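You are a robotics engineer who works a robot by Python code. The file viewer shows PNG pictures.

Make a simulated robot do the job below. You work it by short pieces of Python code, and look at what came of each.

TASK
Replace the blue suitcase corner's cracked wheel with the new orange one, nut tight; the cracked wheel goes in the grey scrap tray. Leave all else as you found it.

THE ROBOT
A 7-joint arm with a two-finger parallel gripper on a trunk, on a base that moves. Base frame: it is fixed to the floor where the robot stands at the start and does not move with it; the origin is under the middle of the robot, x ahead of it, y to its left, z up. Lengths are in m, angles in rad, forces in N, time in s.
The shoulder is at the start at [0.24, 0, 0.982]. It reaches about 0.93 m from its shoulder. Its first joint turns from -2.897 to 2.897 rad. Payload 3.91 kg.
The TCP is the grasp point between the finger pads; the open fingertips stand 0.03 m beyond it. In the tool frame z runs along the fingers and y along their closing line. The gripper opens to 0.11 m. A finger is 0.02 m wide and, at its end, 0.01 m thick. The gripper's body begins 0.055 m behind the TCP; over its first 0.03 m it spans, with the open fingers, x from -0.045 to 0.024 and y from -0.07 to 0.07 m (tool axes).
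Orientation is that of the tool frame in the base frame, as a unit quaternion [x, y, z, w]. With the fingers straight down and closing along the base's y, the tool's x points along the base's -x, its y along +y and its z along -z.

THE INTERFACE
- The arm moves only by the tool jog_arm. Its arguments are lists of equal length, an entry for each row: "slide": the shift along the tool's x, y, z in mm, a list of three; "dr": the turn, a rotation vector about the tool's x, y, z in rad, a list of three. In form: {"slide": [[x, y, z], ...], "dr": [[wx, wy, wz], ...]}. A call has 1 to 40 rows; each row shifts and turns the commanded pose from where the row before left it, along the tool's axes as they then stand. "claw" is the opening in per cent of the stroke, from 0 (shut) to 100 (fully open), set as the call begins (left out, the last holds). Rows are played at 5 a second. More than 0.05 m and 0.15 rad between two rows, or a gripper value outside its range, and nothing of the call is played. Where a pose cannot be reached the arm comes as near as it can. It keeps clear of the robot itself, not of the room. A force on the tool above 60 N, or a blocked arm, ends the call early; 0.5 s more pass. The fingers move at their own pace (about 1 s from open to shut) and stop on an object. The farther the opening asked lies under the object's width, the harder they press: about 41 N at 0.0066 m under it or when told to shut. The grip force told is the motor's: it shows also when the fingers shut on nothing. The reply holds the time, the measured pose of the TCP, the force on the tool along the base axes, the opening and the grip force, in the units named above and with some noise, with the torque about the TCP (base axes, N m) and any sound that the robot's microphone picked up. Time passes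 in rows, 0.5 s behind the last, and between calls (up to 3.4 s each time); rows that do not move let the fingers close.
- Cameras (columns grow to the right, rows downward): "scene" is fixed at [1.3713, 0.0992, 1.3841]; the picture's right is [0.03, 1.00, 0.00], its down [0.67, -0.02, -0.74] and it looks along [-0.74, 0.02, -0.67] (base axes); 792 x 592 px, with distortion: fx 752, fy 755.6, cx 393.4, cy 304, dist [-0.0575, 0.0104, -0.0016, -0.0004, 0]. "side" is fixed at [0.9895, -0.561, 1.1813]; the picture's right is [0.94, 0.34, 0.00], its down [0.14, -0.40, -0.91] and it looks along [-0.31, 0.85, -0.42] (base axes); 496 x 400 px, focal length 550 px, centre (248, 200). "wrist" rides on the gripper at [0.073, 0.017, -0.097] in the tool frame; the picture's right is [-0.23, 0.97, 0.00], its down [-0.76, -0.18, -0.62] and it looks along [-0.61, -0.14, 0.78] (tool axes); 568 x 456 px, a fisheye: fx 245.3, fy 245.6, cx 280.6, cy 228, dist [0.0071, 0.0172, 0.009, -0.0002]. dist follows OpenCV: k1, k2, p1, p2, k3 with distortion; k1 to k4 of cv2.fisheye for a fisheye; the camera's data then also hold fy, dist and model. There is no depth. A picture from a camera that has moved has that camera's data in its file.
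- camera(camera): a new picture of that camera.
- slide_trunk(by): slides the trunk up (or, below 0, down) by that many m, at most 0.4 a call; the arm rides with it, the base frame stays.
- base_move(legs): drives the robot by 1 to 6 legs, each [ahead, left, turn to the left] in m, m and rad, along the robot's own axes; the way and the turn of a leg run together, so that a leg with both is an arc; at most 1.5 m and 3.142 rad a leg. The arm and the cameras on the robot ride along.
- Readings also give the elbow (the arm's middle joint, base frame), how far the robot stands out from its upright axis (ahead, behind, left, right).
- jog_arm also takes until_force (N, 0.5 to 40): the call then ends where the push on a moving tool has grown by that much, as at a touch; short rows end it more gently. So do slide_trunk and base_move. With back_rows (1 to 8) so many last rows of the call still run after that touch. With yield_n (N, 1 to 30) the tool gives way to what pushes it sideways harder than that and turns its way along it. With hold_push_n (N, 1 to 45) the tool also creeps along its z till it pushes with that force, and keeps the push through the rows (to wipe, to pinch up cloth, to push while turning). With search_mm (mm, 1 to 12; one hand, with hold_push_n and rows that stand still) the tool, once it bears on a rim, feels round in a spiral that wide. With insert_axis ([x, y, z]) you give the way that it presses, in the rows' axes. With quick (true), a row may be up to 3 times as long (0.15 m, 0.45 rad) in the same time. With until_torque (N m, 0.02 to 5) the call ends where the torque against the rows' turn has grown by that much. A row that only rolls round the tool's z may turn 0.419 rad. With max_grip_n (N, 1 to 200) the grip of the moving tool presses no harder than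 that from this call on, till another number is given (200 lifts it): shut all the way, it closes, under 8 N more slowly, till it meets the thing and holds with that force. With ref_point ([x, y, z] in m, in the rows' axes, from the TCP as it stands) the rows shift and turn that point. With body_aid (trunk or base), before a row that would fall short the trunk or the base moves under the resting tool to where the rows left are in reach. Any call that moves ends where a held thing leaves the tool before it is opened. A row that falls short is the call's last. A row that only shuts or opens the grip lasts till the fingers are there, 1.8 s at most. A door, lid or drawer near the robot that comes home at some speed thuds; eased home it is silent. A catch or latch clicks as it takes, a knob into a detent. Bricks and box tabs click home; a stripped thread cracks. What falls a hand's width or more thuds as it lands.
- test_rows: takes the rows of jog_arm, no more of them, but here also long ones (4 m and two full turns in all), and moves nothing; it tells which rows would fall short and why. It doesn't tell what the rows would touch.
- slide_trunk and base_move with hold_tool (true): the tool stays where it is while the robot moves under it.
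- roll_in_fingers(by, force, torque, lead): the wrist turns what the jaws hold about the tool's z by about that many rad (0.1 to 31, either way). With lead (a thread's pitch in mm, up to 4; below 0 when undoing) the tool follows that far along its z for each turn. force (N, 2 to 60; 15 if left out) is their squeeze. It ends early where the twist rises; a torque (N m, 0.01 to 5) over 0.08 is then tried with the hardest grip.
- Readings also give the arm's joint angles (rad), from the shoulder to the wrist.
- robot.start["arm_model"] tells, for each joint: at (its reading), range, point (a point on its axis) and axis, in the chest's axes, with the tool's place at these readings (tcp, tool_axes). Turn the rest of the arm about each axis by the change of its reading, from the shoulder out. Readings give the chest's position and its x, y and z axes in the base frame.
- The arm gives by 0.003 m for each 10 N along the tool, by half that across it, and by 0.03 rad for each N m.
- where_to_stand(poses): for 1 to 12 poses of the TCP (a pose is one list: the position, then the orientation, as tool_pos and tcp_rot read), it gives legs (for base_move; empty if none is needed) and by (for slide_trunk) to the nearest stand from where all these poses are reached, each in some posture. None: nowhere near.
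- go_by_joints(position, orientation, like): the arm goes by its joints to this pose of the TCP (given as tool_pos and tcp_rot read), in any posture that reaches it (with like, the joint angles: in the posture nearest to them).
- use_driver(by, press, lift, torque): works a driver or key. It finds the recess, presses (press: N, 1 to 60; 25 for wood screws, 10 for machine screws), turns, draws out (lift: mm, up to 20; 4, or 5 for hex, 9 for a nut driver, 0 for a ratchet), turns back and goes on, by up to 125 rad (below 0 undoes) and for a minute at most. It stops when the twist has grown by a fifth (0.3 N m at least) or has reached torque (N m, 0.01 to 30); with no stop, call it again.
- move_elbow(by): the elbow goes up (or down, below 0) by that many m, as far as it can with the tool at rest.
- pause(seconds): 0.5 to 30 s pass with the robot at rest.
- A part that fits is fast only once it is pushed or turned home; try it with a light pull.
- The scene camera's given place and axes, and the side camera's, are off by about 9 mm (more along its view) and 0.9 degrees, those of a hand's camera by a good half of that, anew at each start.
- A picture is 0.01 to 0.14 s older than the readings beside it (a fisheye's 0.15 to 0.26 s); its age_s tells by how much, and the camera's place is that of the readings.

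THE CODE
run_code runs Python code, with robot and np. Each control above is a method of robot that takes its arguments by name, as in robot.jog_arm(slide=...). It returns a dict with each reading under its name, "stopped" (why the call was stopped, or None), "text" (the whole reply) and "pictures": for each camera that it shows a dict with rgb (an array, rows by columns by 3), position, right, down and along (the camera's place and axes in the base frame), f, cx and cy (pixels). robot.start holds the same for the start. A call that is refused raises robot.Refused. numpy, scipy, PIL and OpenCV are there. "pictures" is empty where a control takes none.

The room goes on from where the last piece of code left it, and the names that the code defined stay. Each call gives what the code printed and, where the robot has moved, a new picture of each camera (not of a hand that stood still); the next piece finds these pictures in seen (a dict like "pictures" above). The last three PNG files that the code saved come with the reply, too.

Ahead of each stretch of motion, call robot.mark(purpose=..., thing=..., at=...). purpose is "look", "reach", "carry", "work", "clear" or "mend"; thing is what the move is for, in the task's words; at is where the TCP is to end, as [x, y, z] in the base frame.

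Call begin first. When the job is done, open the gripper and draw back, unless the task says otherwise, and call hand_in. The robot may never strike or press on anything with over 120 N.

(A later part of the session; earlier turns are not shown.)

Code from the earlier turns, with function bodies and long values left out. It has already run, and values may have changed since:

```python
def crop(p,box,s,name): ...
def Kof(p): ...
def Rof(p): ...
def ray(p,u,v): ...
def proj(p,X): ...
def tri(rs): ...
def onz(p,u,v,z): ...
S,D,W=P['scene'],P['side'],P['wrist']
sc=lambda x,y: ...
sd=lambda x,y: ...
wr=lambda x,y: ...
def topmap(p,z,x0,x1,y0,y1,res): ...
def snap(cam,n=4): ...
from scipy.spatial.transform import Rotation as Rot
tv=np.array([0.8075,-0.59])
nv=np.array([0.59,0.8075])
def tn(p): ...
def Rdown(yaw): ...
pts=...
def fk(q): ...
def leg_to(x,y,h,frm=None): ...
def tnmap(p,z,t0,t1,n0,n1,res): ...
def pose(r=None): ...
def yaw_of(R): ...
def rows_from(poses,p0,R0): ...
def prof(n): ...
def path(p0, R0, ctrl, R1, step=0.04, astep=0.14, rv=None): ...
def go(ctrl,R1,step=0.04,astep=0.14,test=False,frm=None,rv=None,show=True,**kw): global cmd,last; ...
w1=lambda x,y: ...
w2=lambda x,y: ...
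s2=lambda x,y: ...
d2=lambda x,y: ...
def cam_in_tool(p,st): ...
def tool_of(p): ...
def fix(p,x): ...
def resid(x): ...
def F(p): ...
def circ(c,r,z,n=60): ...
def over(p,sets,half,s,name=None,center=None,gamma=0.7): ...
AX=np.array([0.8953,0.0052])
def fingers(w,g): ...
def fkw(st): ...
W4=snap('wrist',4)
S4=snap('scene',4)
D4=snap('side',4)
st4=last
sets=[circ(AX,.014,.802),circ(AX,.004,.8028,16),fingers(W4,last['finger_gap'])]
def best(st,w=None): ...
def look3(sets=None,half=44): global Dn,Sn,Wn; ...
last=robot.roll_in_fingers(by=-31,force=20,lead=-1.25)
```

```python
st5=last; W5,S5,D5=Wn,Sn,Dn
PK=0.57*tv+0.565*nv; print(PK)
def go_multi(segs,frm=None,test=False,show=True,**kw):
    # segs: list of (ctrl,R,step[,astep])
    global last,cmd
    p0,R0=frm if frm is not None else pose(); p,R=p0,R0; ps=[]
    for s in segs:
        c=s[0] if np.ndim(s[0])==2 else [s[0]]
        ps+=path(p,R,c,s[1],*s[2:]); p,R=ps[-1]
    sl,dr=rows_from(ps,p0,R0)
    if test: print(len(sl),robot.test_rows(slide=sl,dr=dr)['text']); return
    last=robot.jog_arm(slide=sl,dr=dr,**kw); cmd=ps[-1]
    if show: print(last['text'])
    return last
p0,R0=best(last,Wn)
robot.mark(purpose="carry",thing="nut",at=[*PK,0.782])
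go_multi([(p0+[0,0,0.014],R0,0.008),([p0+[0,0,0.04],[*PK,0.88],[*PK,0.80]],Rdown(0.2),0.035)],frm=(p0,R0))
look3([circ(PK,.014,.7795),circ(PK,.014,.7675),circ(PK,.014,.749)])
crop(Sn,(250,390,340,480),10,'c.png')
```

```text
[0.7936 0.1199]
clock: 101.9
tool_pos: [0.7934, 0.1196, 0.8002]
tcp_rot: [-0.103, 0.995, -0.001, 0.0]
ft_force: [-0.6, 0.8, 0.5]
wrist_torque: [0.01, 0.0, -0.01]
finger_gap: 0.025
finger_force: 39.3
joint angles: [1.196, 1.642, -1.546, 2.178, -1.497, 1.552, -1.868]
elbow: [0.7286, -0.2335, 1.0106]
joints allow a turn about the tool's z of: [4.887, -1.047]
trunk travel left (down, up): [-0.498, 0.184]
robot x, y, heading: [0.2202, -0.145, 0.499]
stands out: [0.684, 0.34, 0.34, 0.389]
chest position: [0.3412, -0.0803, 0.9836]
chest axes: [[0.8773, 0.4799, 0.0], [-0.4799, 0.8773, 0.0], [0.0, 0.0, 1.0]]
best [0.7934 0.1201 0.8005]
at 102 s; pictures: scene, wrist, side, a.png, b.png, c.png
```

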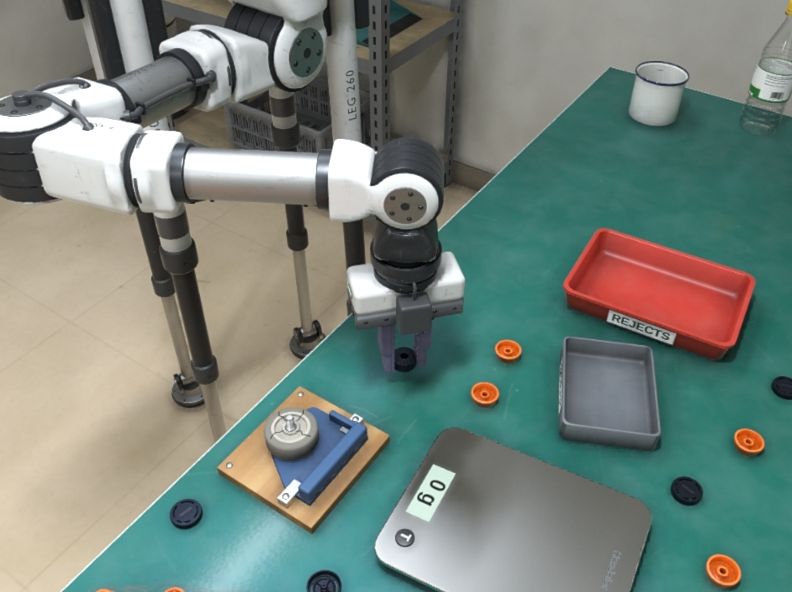

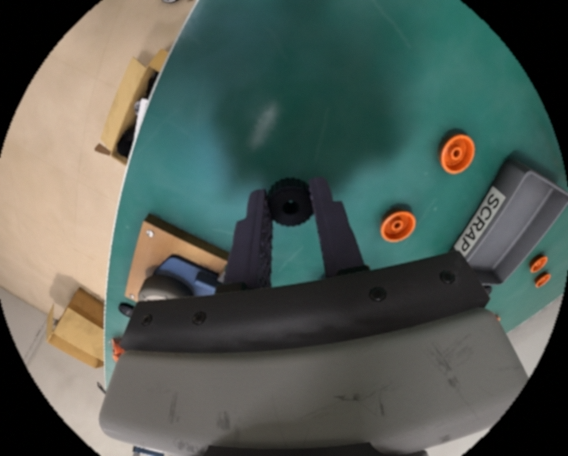

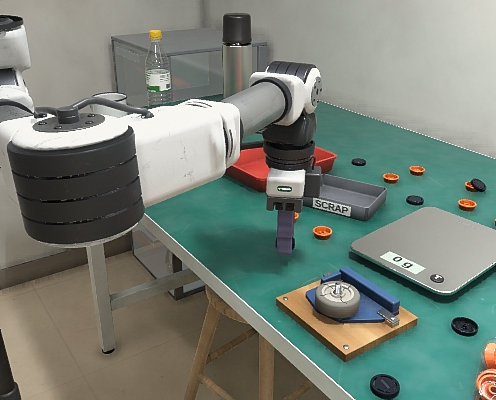

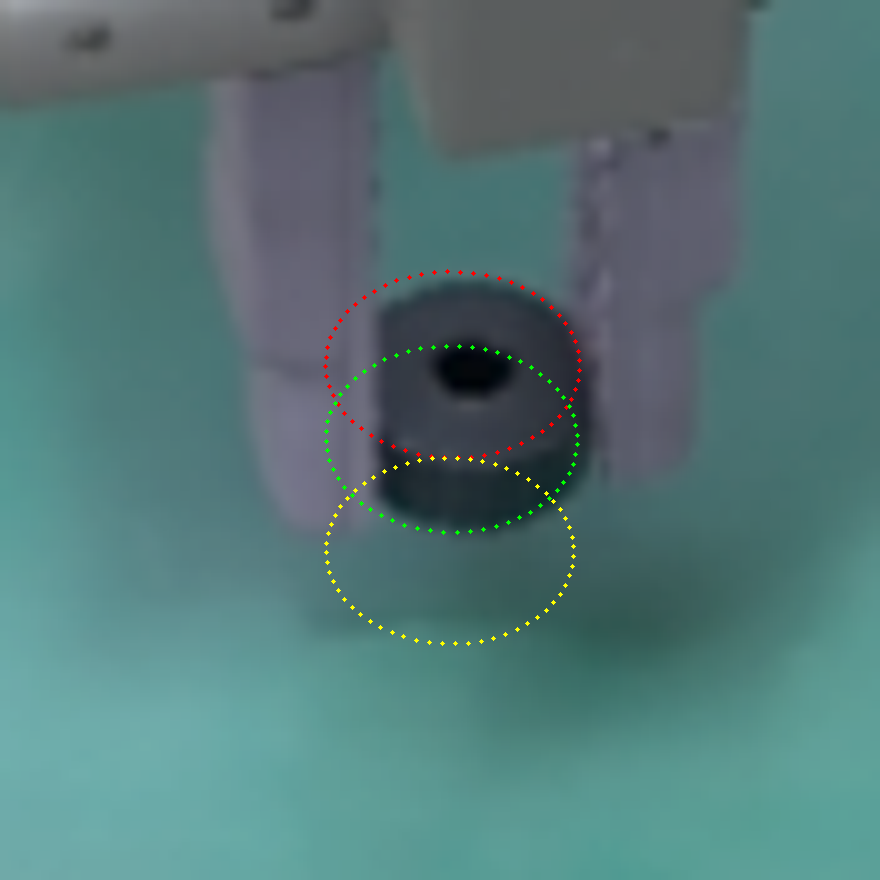

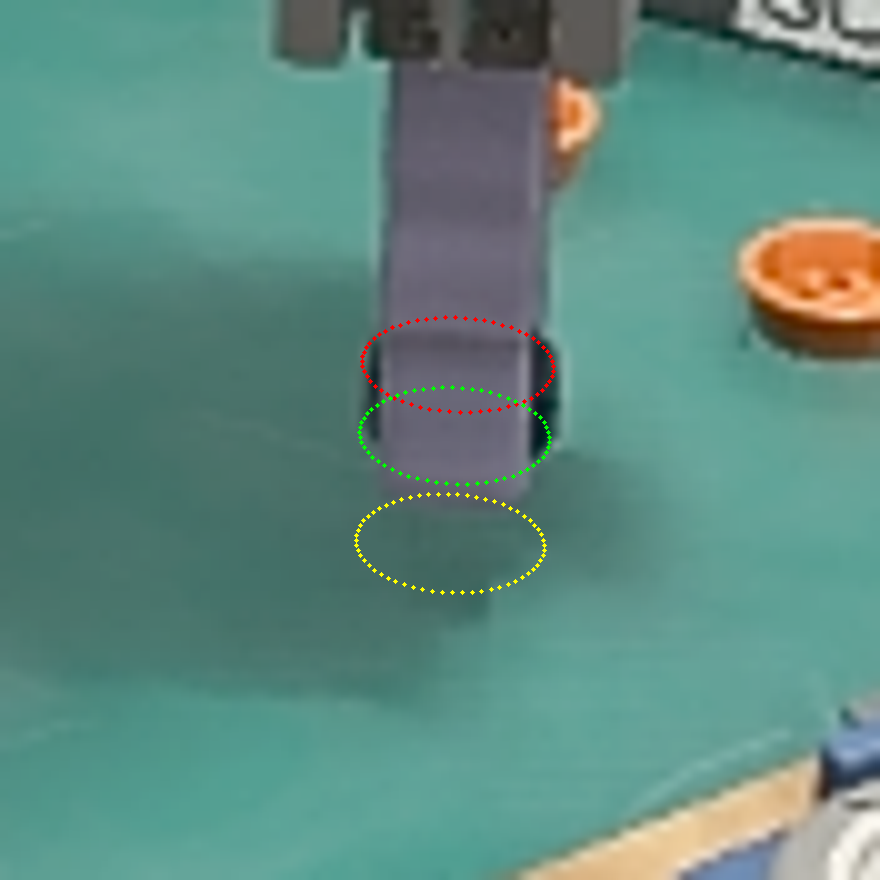

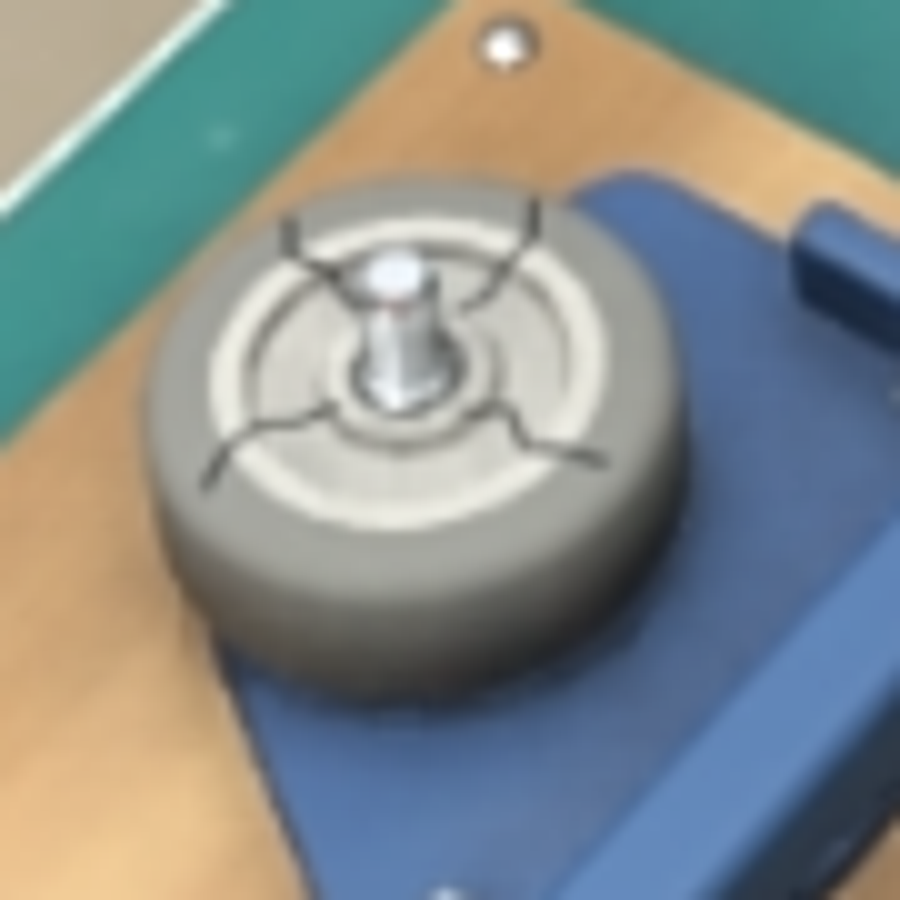

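```python
st6=last; W6,S6,D6=Wn,Sn,Dn
go_multi([([*PK,0.786],Rdown(0.2),0.006),([*PK,0.777],Rdown(0.2),0.0015)],frm=cmd,until_force=3)
print(best(last)[0])
```

```text
clock: 104.5
tool_pos: [0.7935, 0.1206, 0.7802]
tcp_rot: [-0.103, 0.995, -0.001, 0.0]
ft_force: [-0.1, -1.4, 0.3]
wrist_torque: [-0.01, 0.01, 0.02]
finger_gap: 0.025
finger_force: 39.3
joint angles: [1.197, 1.621, -1.588, 2.182, -1.538, 1.529, -1.866]
elbow: [0.7265, -0.2346, 0.9978]
joints allow a turn about the tool's z of: [4.887, -1.047]
trunk travel left (down, up): [-0.498, 0.184]
robot x, y, heading: [0.2202, -0.145, 0.499]
stands out: [0.683, 0.34, 0.34, 0.389]
chest position: [0.3412, -0.0804, 0.9835]
chest axes: [[0.8773, 0.4799, 0.0001], [-0.4799, 0.8773, 0.0], [0.0, 0.0, 1.0]]
stopped in row 11: the force on the tool changed by as much as was asked; the commanded pose now lies on the row's line, as far along as the tool got
[0.7933 0.1199 0.7809]
at 105 s; pictures: scene, wrist, side
```

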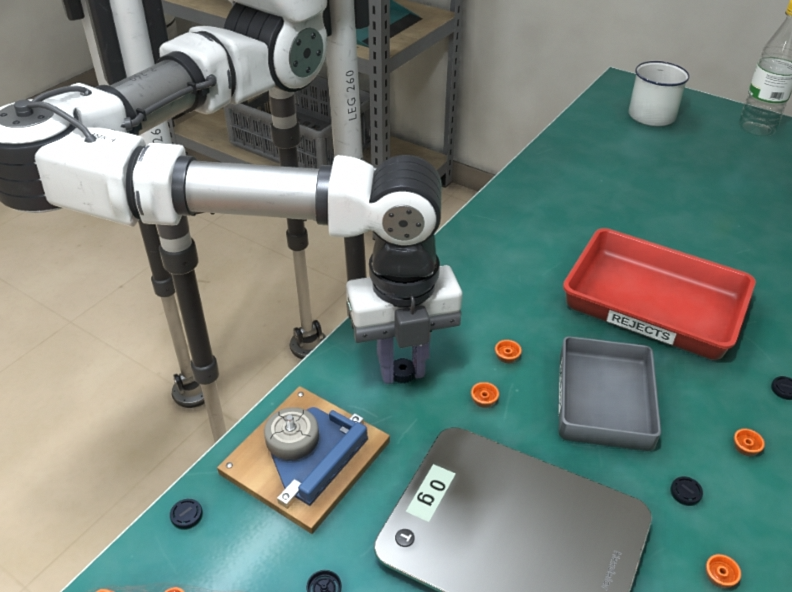

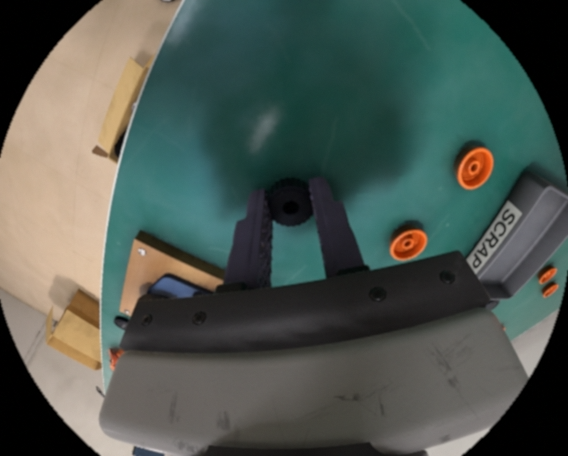

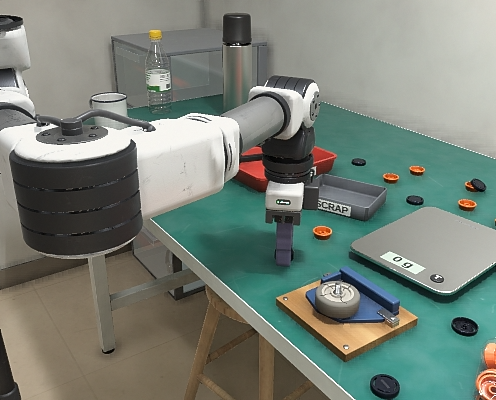

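```python
st7=last; W7=snap('wrist',3)
p0=np.array([*PK,0.7808]); R0=Rdown(0.2)
robot.mark(purpose="clear",thing="nut",at=[*PK,0.781])
last=robot.jog_arm(slide=[[0,0,0]],dr=[[0,0,0]],claw=60)
robot.mark(purpose="reach",thing="cracked wheel",at=[*AX,0.801])
go([[*PK,0.88],[*AX,0.90],[*AX,0.832]],Rdown(0.05),frm=(p0,R0))
def fing_at(p,R,g): return np.array([np.array(p)+R.apply((x,s*(g/2+dy),0.03)) for x in(-.01,0,.01) for s in(-1,1) for dy in (0,.011)])
look3([circ(AX,.027,.785),circ(AX,.004,.8028,16),fing_at([*AX,0.801],Rdown(0.05),0.066)])
```

```text
clock: 107.7
tool_pos: [0.895, 0.0061, 0.8304]
tcp_rot: [-0.027, 1.0, 0.003, 0.001]
ft_force: [0.5, 0.4, 0.0]
wrist_torque: [-0.01, -0.02, 0.0]
finger_gap: 0.066
finger_force: 0.0
joint angles: [1.388, 1.656, -1.492, 1.923, -1.464, 1.611, -2.155]
elbow: [0.6816, -0.2895, 1.0155]
joints allow a turn about the tool's z of: [5.236, -0.698]
trunk travel left (down, up): [-0.498, 0.184]
robot x, y, heading: [0.2202, -0.145, 0.499]
stands out: [0.716, 0.34, 0.34, 0.414]
chest position: [0.3413, -0.0803, 0.9836]
chest axes: [[0.8774, 0.4799, 0.0], [-0.4799, 0.8774, 0.0], [0.0, 0.0, 1.0]]
best [0.8947 0.0053 0.831 ]
at 108 s; pictures: scene, wrist, side, a.png, b.png, c.png
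```

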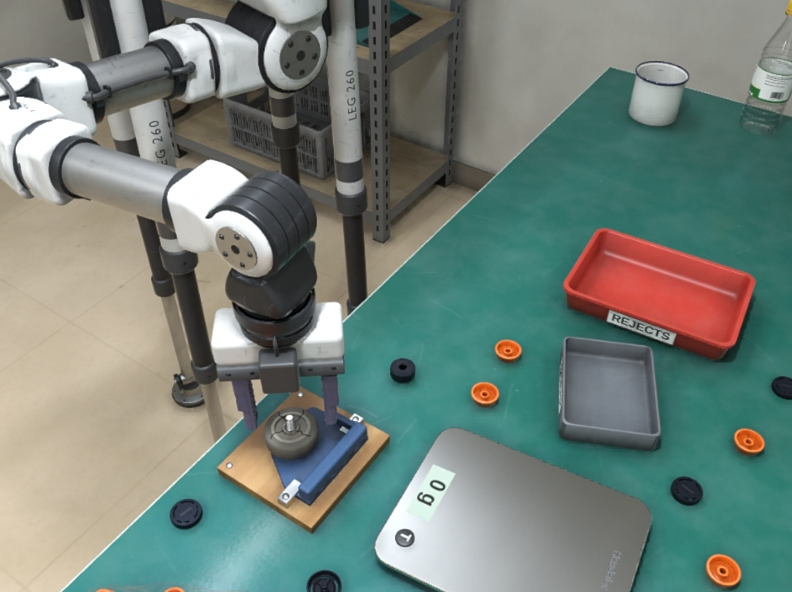

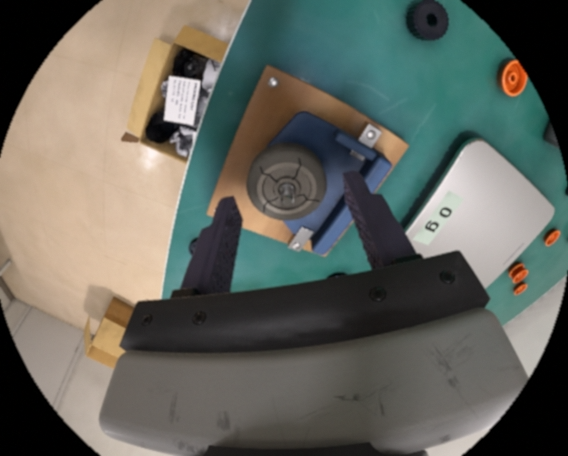

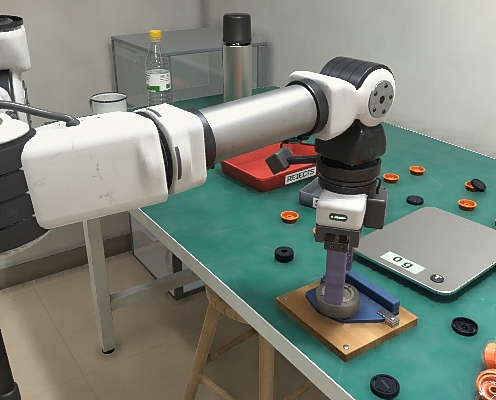

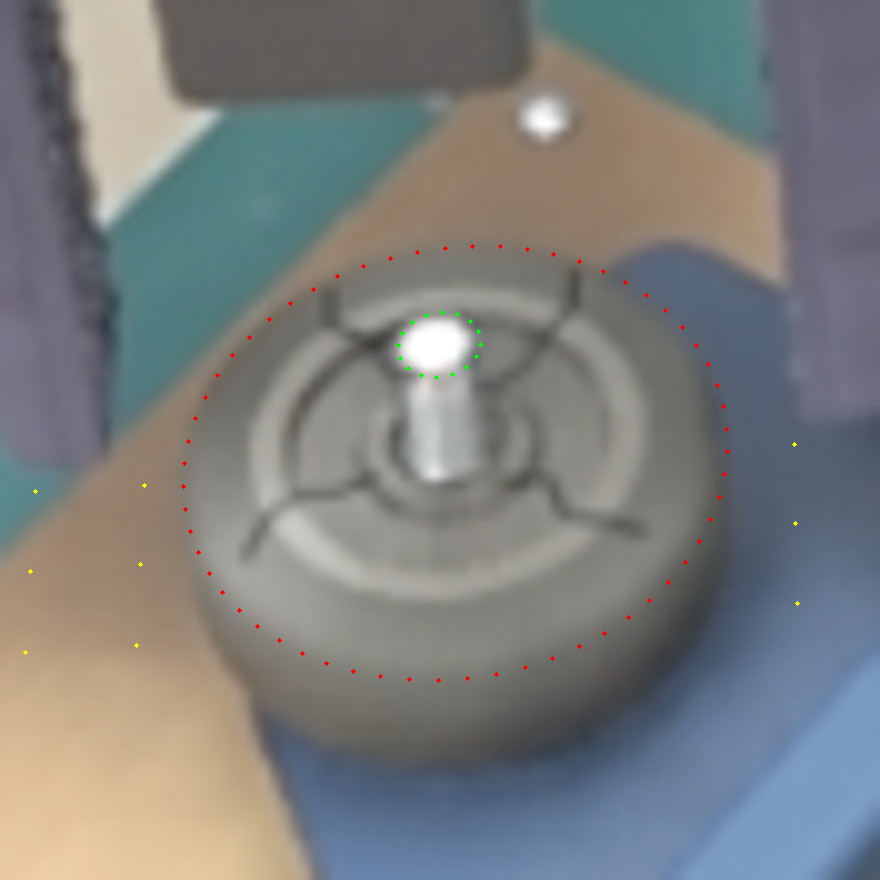

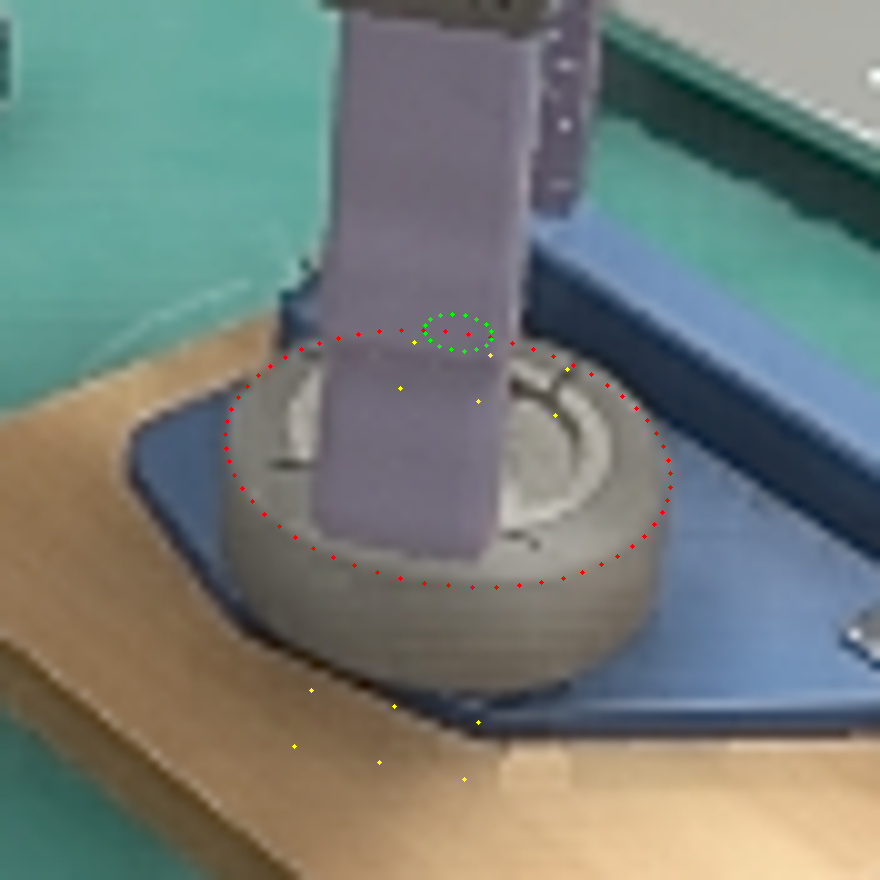

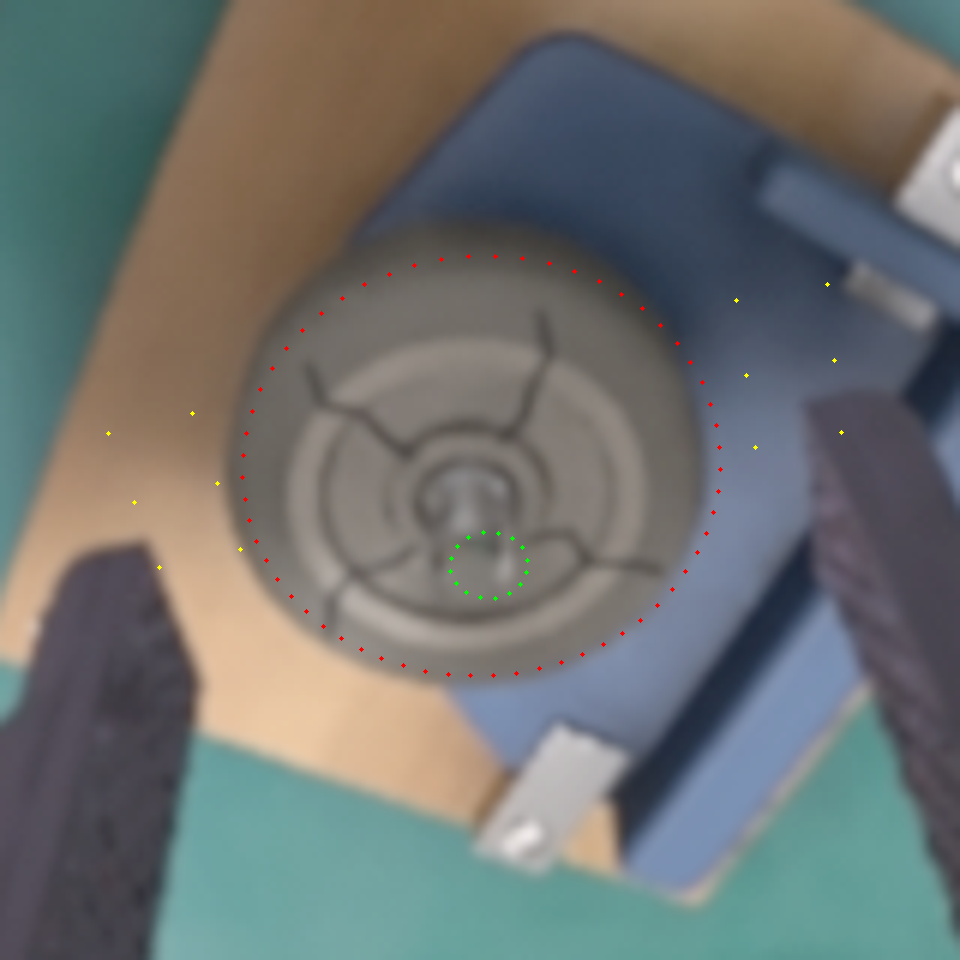

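```python
st8=last; W8,S8,D8=Wn,Sn,Dn
AX=np.array([0.8951,0.004])
go([*AX,0.802],Rdown(0.05),frm=cmd,step=0.012)
last=robot.jog_arm(slide=[[0,0,0]],dr=[[0,0,0]],claw=0,max_grip_n=25); print(last['text'])
look3([circ(AX,.027,.785),circ(AX,.004,.8028,16)]); st9=last; W9,S9,D9=Wn,Sn,Dn
TR={k:tri([ray(F(S),*pts[k][0]),ray(F(D),*pts[k][1])])[0] for k in pts if k.startswith('tray')}; print(TR)
TC=np.mean(list(TR.values()),0); print(TC)
```

```text
clock: 108.9
tool_pos: [0.8944, 0.0041, 0.8023]
tcp_rot: [-0.027, 1.0, 0.003, 0.001]
ft_force: [0.1, -0.4, -0.8]
wrist_torque: [0.03, 0.04, -0.01]
finger_gap: 0.066
finger_force: 0.0
joint angles: [1.391, 1.623, -1.541, 1.932, -1.513, 1.574, -2.155]
elbow: [0.6832, -0.2891, 1.0023]
joints allow a turn about the tool's z of: [5.236, -0.698]
trunk travel left (down, up): [-0.498, 0.184]
robot x, y, heading: [0.2202, -0.145, 0.499]
stands out: [0.715, 0.34, 0.34, 0.414]
chest position: [0.3413, -0.0803, 0.9836]
chest axes: [[0.8773, 0.4799, 0.0], [-0.4799, 0.8773, 0.0], [0.0, 0.0, 1.0]]
clock: 110.1
tool_pos: [0.8944, 0.004, 0.8022]
tcp_rot: [-0.027, 1.0, 0.001, 0.002]
ft_force: [0.7, -0.5, 0.1]
mean force: [-0.09, -0.27, 0.22]
wrist_torque: [-0.01, 0.0, 0.0]
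finger_gap: 0.0527
finger_force: 24.2
joint angles: [1.391, 1.623, -1.543, 1.934, -1.513, 1.574, -2.15]
elbow: [0.6832, -0.2891, 1.0023]
joints allow a turn about the tool's z of: [5.236, -0.698]
trunk travel left (down, up): [-0.498, 0.184]
robot x, y, heading: [0.2202, -0.145, 0.499]
stands out: [0.715, 0.34, 0.34, 0.414]
chest position: [0.3413, -0.0803, 0.9836]
chest axes: [[0.8773, 0.4799, 0.0], [-0.4799, 0.8773, 0.0], [0.0, 0.0, 1.0]]
best [0.8944 0.0044 0.8027]
{'tray_fl': array([0.7677, 0.3066, 0.7753]), 'tray_fr': array([0.8905, 0.2774, 0.7778]), 'tray_br': array([0.9087, 0.3771, 0.7746]), 'tray_bl': array([0.7845, 0.4035, 0.7734])}
[0.8379 0.3411 0.7753]
at 110 s; pictures: scene, wrist, side, a.png, b.png, c.png
```

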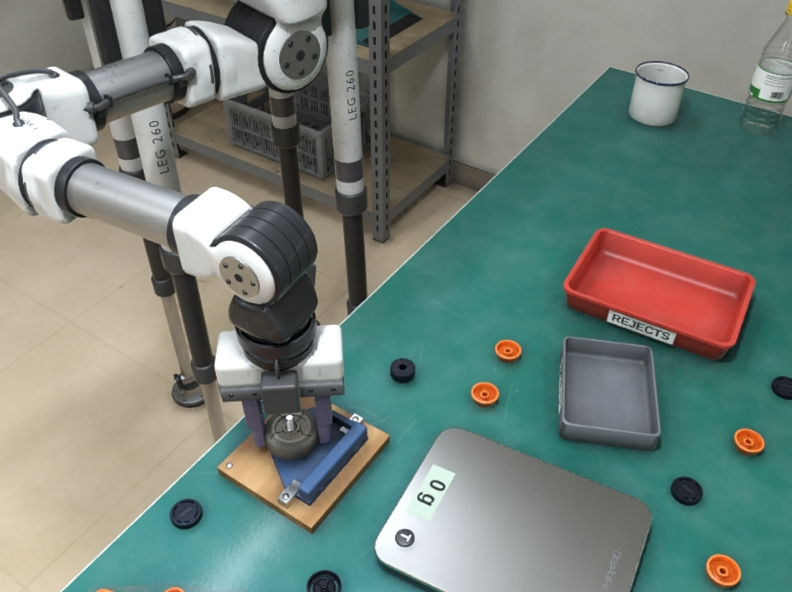

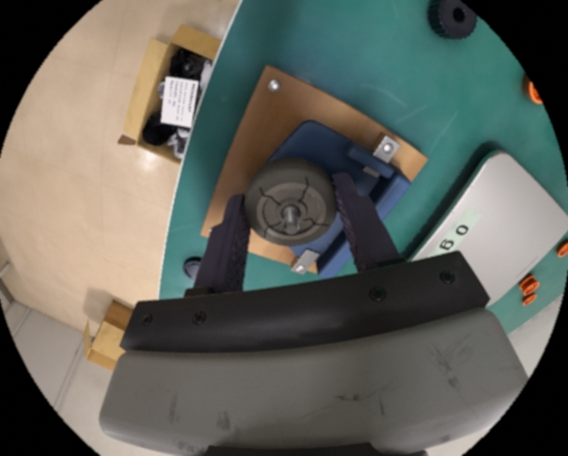

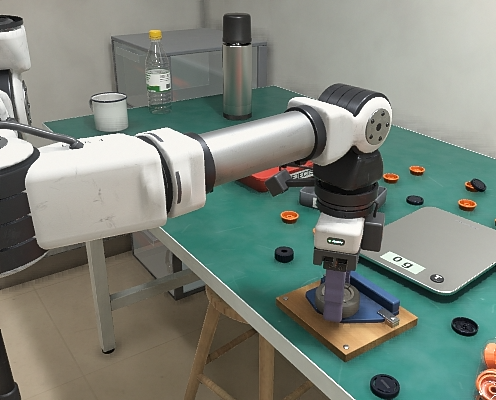

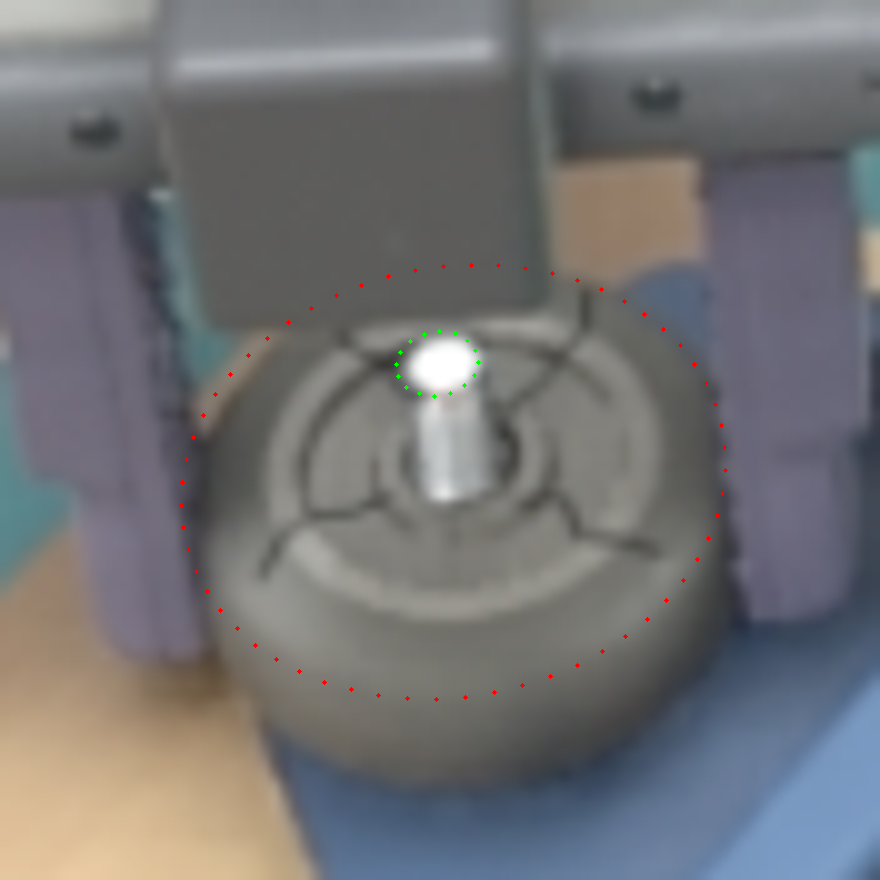

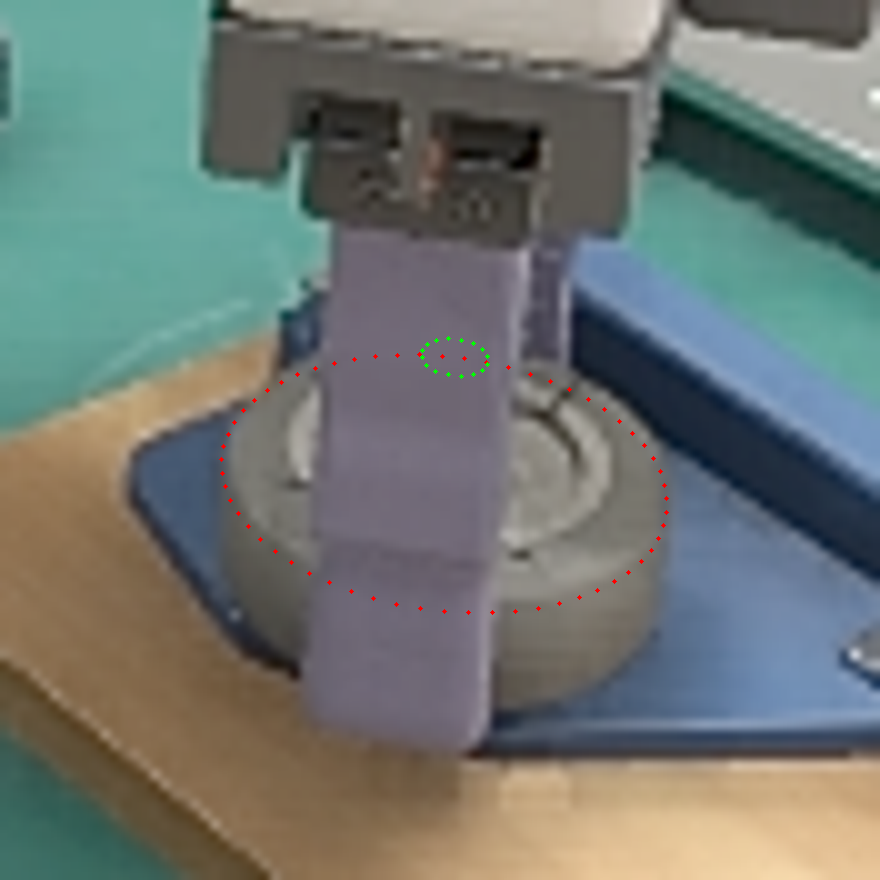

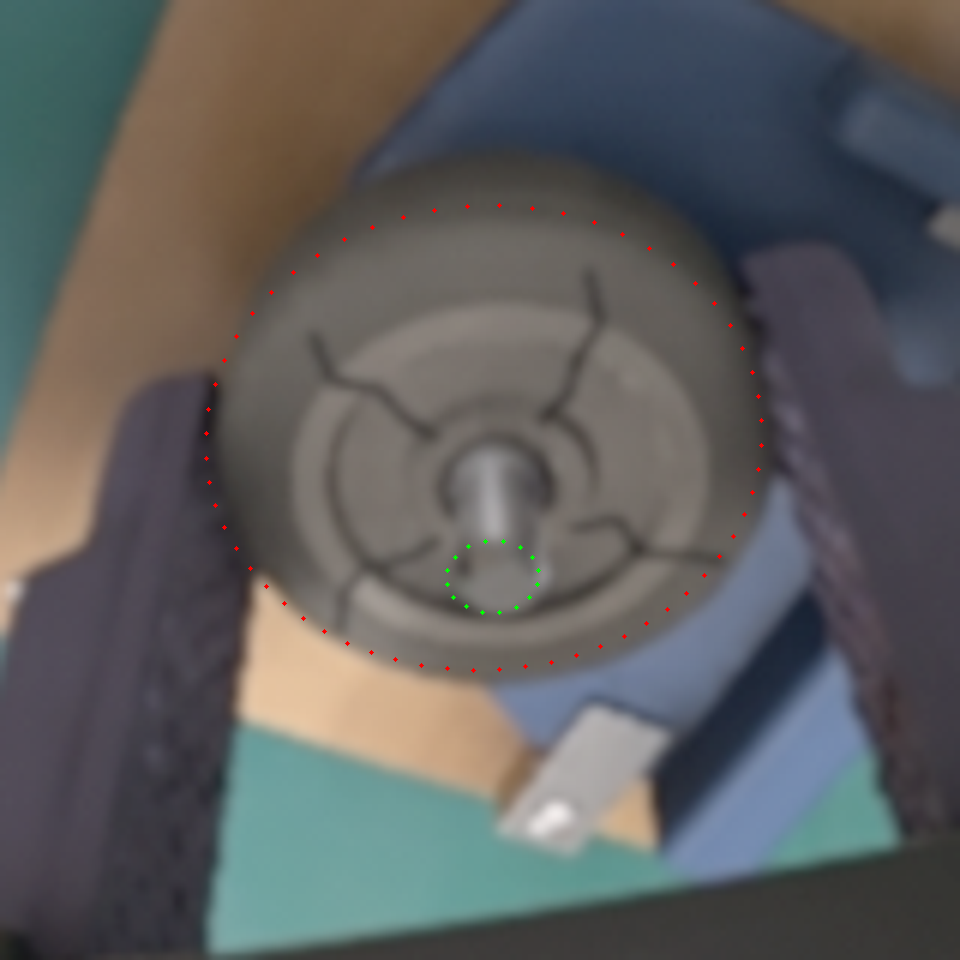

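```python
c0=cmd; TY=1.25
segs=[([*AX,0.846],Rdown(0.05),0.012),([[*AX,0.89],[*TC[:2],0.90],[*TC[:2],0.82]],Rdown(TY),0.045)]
p,R=c0; ps=[]
for s in segs:
    ps+=path(p,R,s[0] if np.ndim(s[0])==2 else [s[0]],s[1],*s[2:]); p,R=ps[-1]
sl,dr=rows_from(ps,*c0); t=robot.test_rows(slide=sl,dr=dr)['text']; print(t)
if t.startswith('every row'):
    robot.mark(purpose="carry",thing="cracked wheel",at=[TC[0],TC[1],0.787])
    go_multi(segs,frm=c0)
    look3([circ(TC,.027,.803),circ(TC,.027,.751),np.array(list(TR.values()))],half=72)
    crop(Sn,(240,380,380,510),7,'b.png')
```

```text
every row is in reach
clock: 113.9
tool_pos: [0.8373, 0.343, 0.8205]
tcp_rot: [-0.587, 0.81, 0.002, -0.001]
ft_force: [-0.6, 0.3, -0.4]
wrist_torque: [0.02, -0.01, 0.0]
finger_gap: 0.0527
finger_force: 23.9
joint angles: [0.555, 1.649, -1.538, 1.587, -1.491, 1.602, -2.861]
elbow: [0.7862, -0.0146, 1.0133]
joints allow a turn about the tool's z of: [5.934, 0.0]
trunk travel left (down, up): [-0.498, 0.184]
robot x, y, heading: [0.2202, -0.145, 0.499]
stands out: [0.833, 0.34, 0.34, 0.34]
chest position: [0.3413, -0.0804, 0.9836]
chest axes: [[0.8773, 0.4799, 0.0], [-0.4799, 0.8773, 0.0], [0.0, 0.0, 1.0]]
best [0.8373 0.3418 0.8215]
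at 114 s; pictures: scene, wrist, side, a.png, c.png, b.png
```

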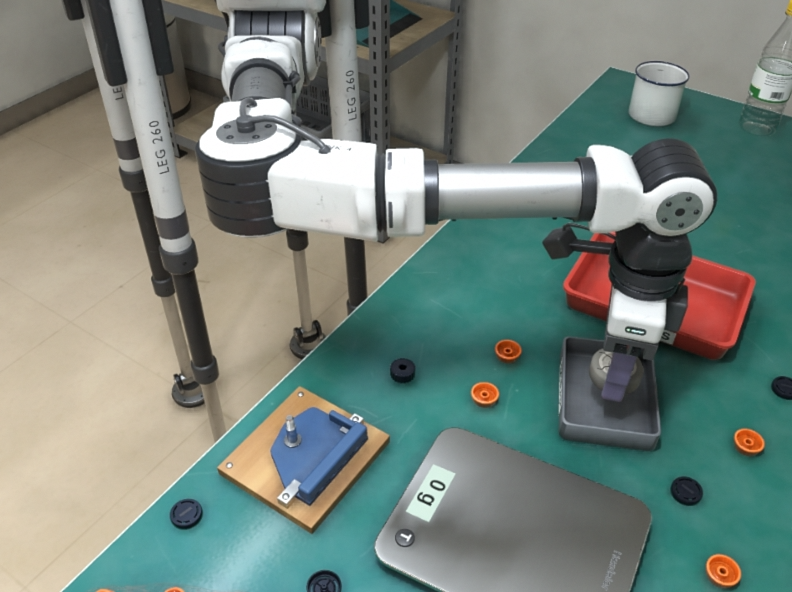

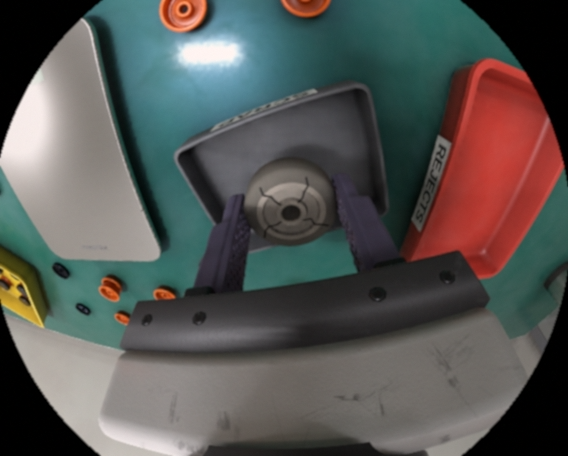

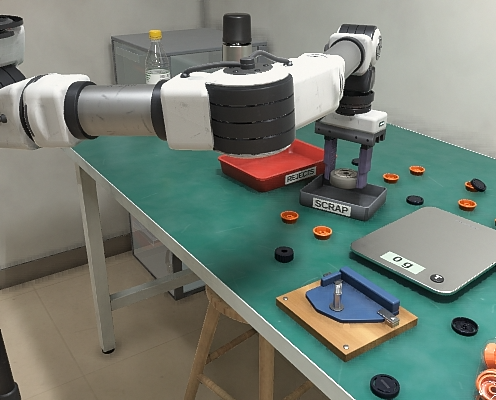

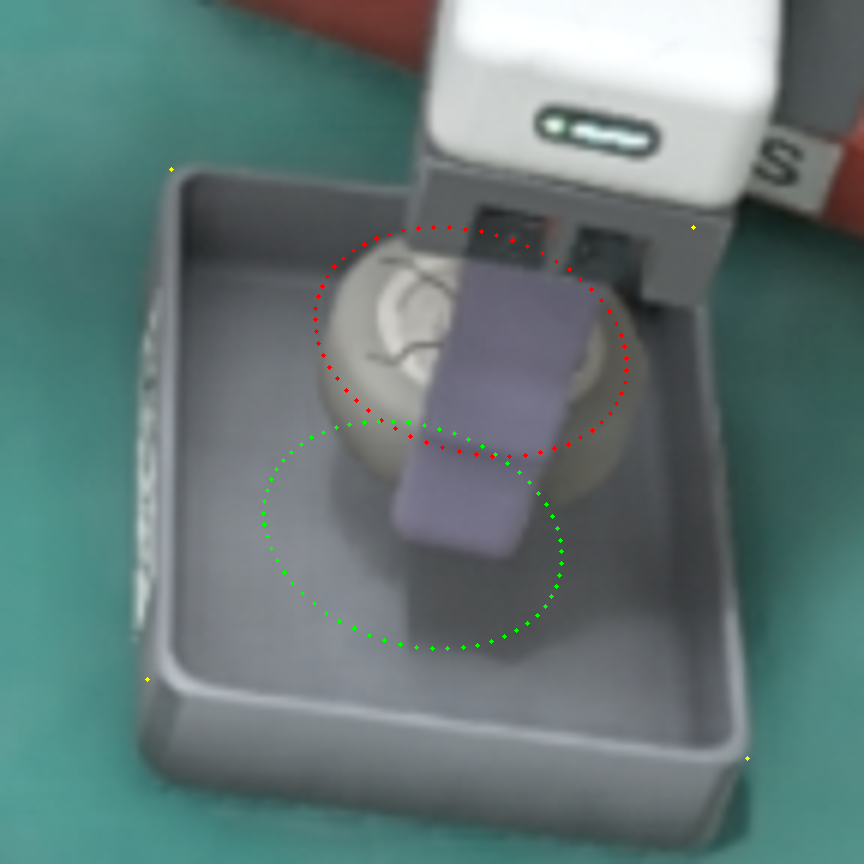

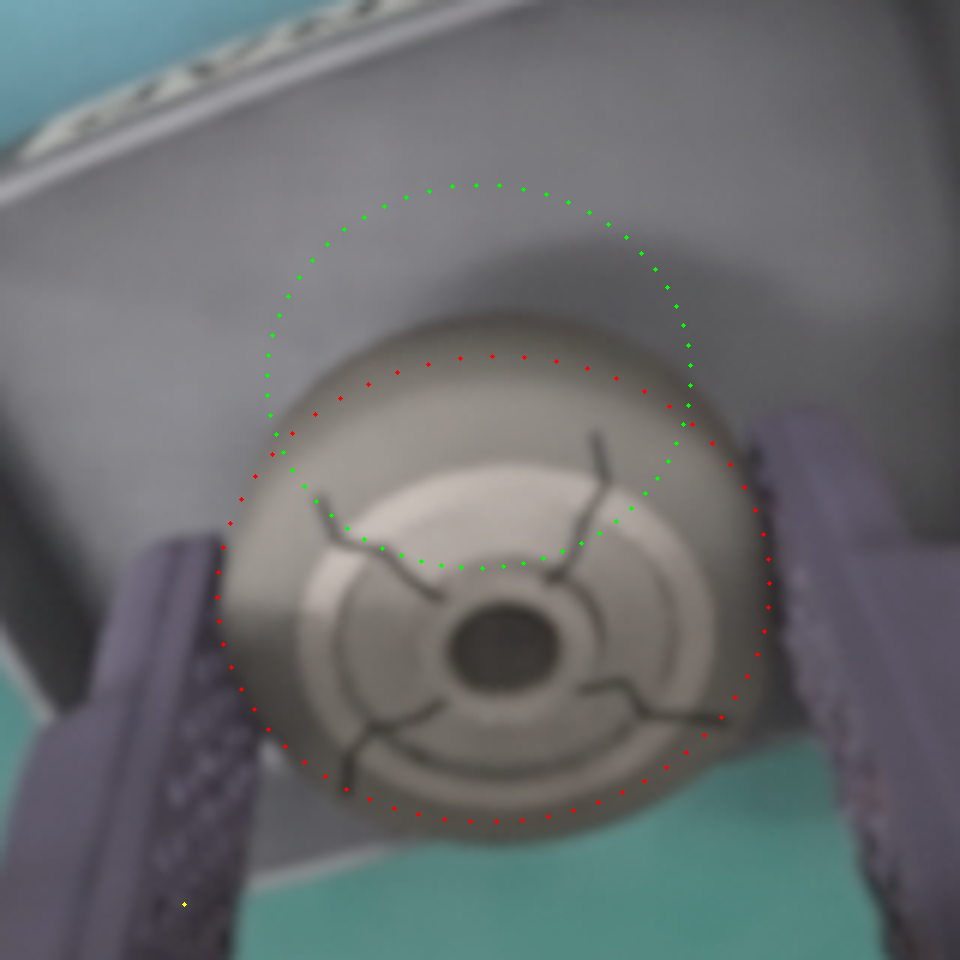

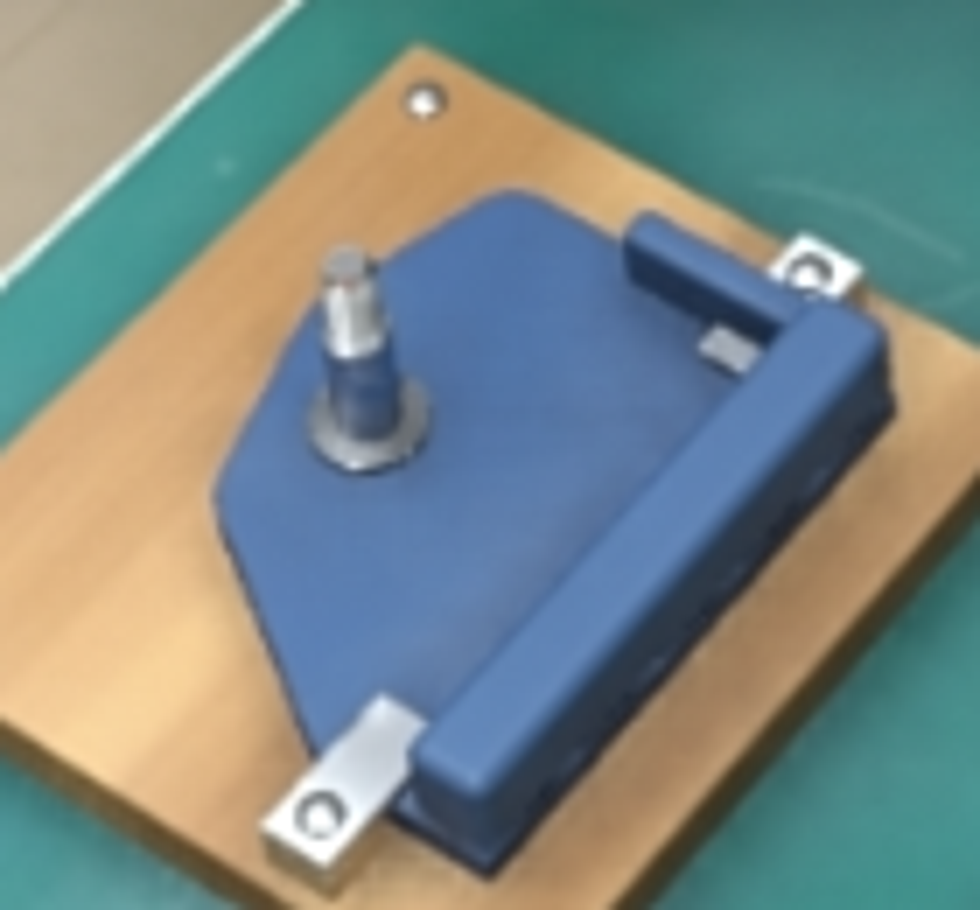

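```python
st10=last; W10,S10,D10=Wn,Sn,Dn
go_multi([([*TC[:2],0.791],Rdown(TY),0.006),([*TC[:2],0.781],Rdown(TY),0.002)],frm=cmd,until_force=3)
print(best(last)[0])
if last['stopped']:
    robot.mark(purpose="clear",thing="cracked wheel",at=[TC[0],TC[1],0.85])
    last=robot.jog_arm(slide=[[0,0,0]],dr=[[0,0,0]],claw=62); print(last['text'])
crop(W10,(0,220,150,360),7,'a.png')
def Rtilt(yaw,tilt): return Rot.from_euler('z',yaw)*Rot.from_euler('y',-tilt)*Rot.from_quat([0,1,0,0])
c0=(np.array([*TC[:2],best(last)[0][2]]),Rdown(TY))
go_multi([([*TC[:2],0.83],Rdown(TY),0.03),([[*TC[:2],0.93],[0.93,0.16,1.04]],Rtilt(0.45,0.45),0.045)],frm=c0,test=True)
```

```text
clock: 117.0
tool_pos: [0.8371, 0.3427, 0.7859]
tcp_rot: [-0.587, 0.81, 0.001, 0.0]
ft_force: [0.2, -0.4, 0.8]
wrist_torque: [0.01, -0.02, -0.03]
finger_gap: 0.0527
finger_force: 23.8
joint angles: [0.557, 1.607, -1.583, 1.595, -1.532, 1.557, -2.855]
elbow: [0.7921, -0.0172, 0.996]
joints allow a turn about the tool's z of: [5.934, 0.0]
trunk travel left (down, up): [-0.498, 0.184]
robot x, y, heading: [0.2202, -0.145, 0.499]
stands out: [0.833, 0.34, 0.34, 0.34]
chest position: [0.3412, -0.0804, 0.9835]
chest axes: [[0.8774, 0.4798, 0.0001], [-0.4798, 0.8774, 0.0], [0.0, 0.0, 1.0]]
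stopped in row 13: the force on the tool changed by as much as was asked; the commanded pose now lies on the row's line, as far along as the tool got
[0.8368 0.342  0.7868]
clock: 117.6
tool_pos: [0.837, 0.3427, 0.7858]
tcp_rot: [-0.587, 0.81, 0.001, 0.0]
ft_force: [0.1, 0.1, -0.1]
mean force: [0.23, -0.2, 0.37]
wrist_torque: [0.04, -0.01, 0.02]
finger_gap: 0.0686
finger_force: 0.1
joint angles: [0.557, 1.607, -1.583, 1.595, -1.532, 1.557, -2.855]
elbow: [0.7921, -0.0172, 0.996]
joints allow a turn about the tool's z of: [5.934, 0.0]
trunk travel left (down, up): [-0.498, 0.184]
robot x, y, heading: [0.2202, -0.145, 0.499]
stands out: [0.833, 0.34, 0.34, 0.34]
chest position: [0.3413, -0.0803, 0.9836]
chest axes: [[0.8773, 0.4799, 0.0], [-0.4799, 0.8773, 0.0], [0.0, 0.0, 1.0]]
11 every row is in reach
at 118 s; pictures: scene, wrist, side, a.png
```

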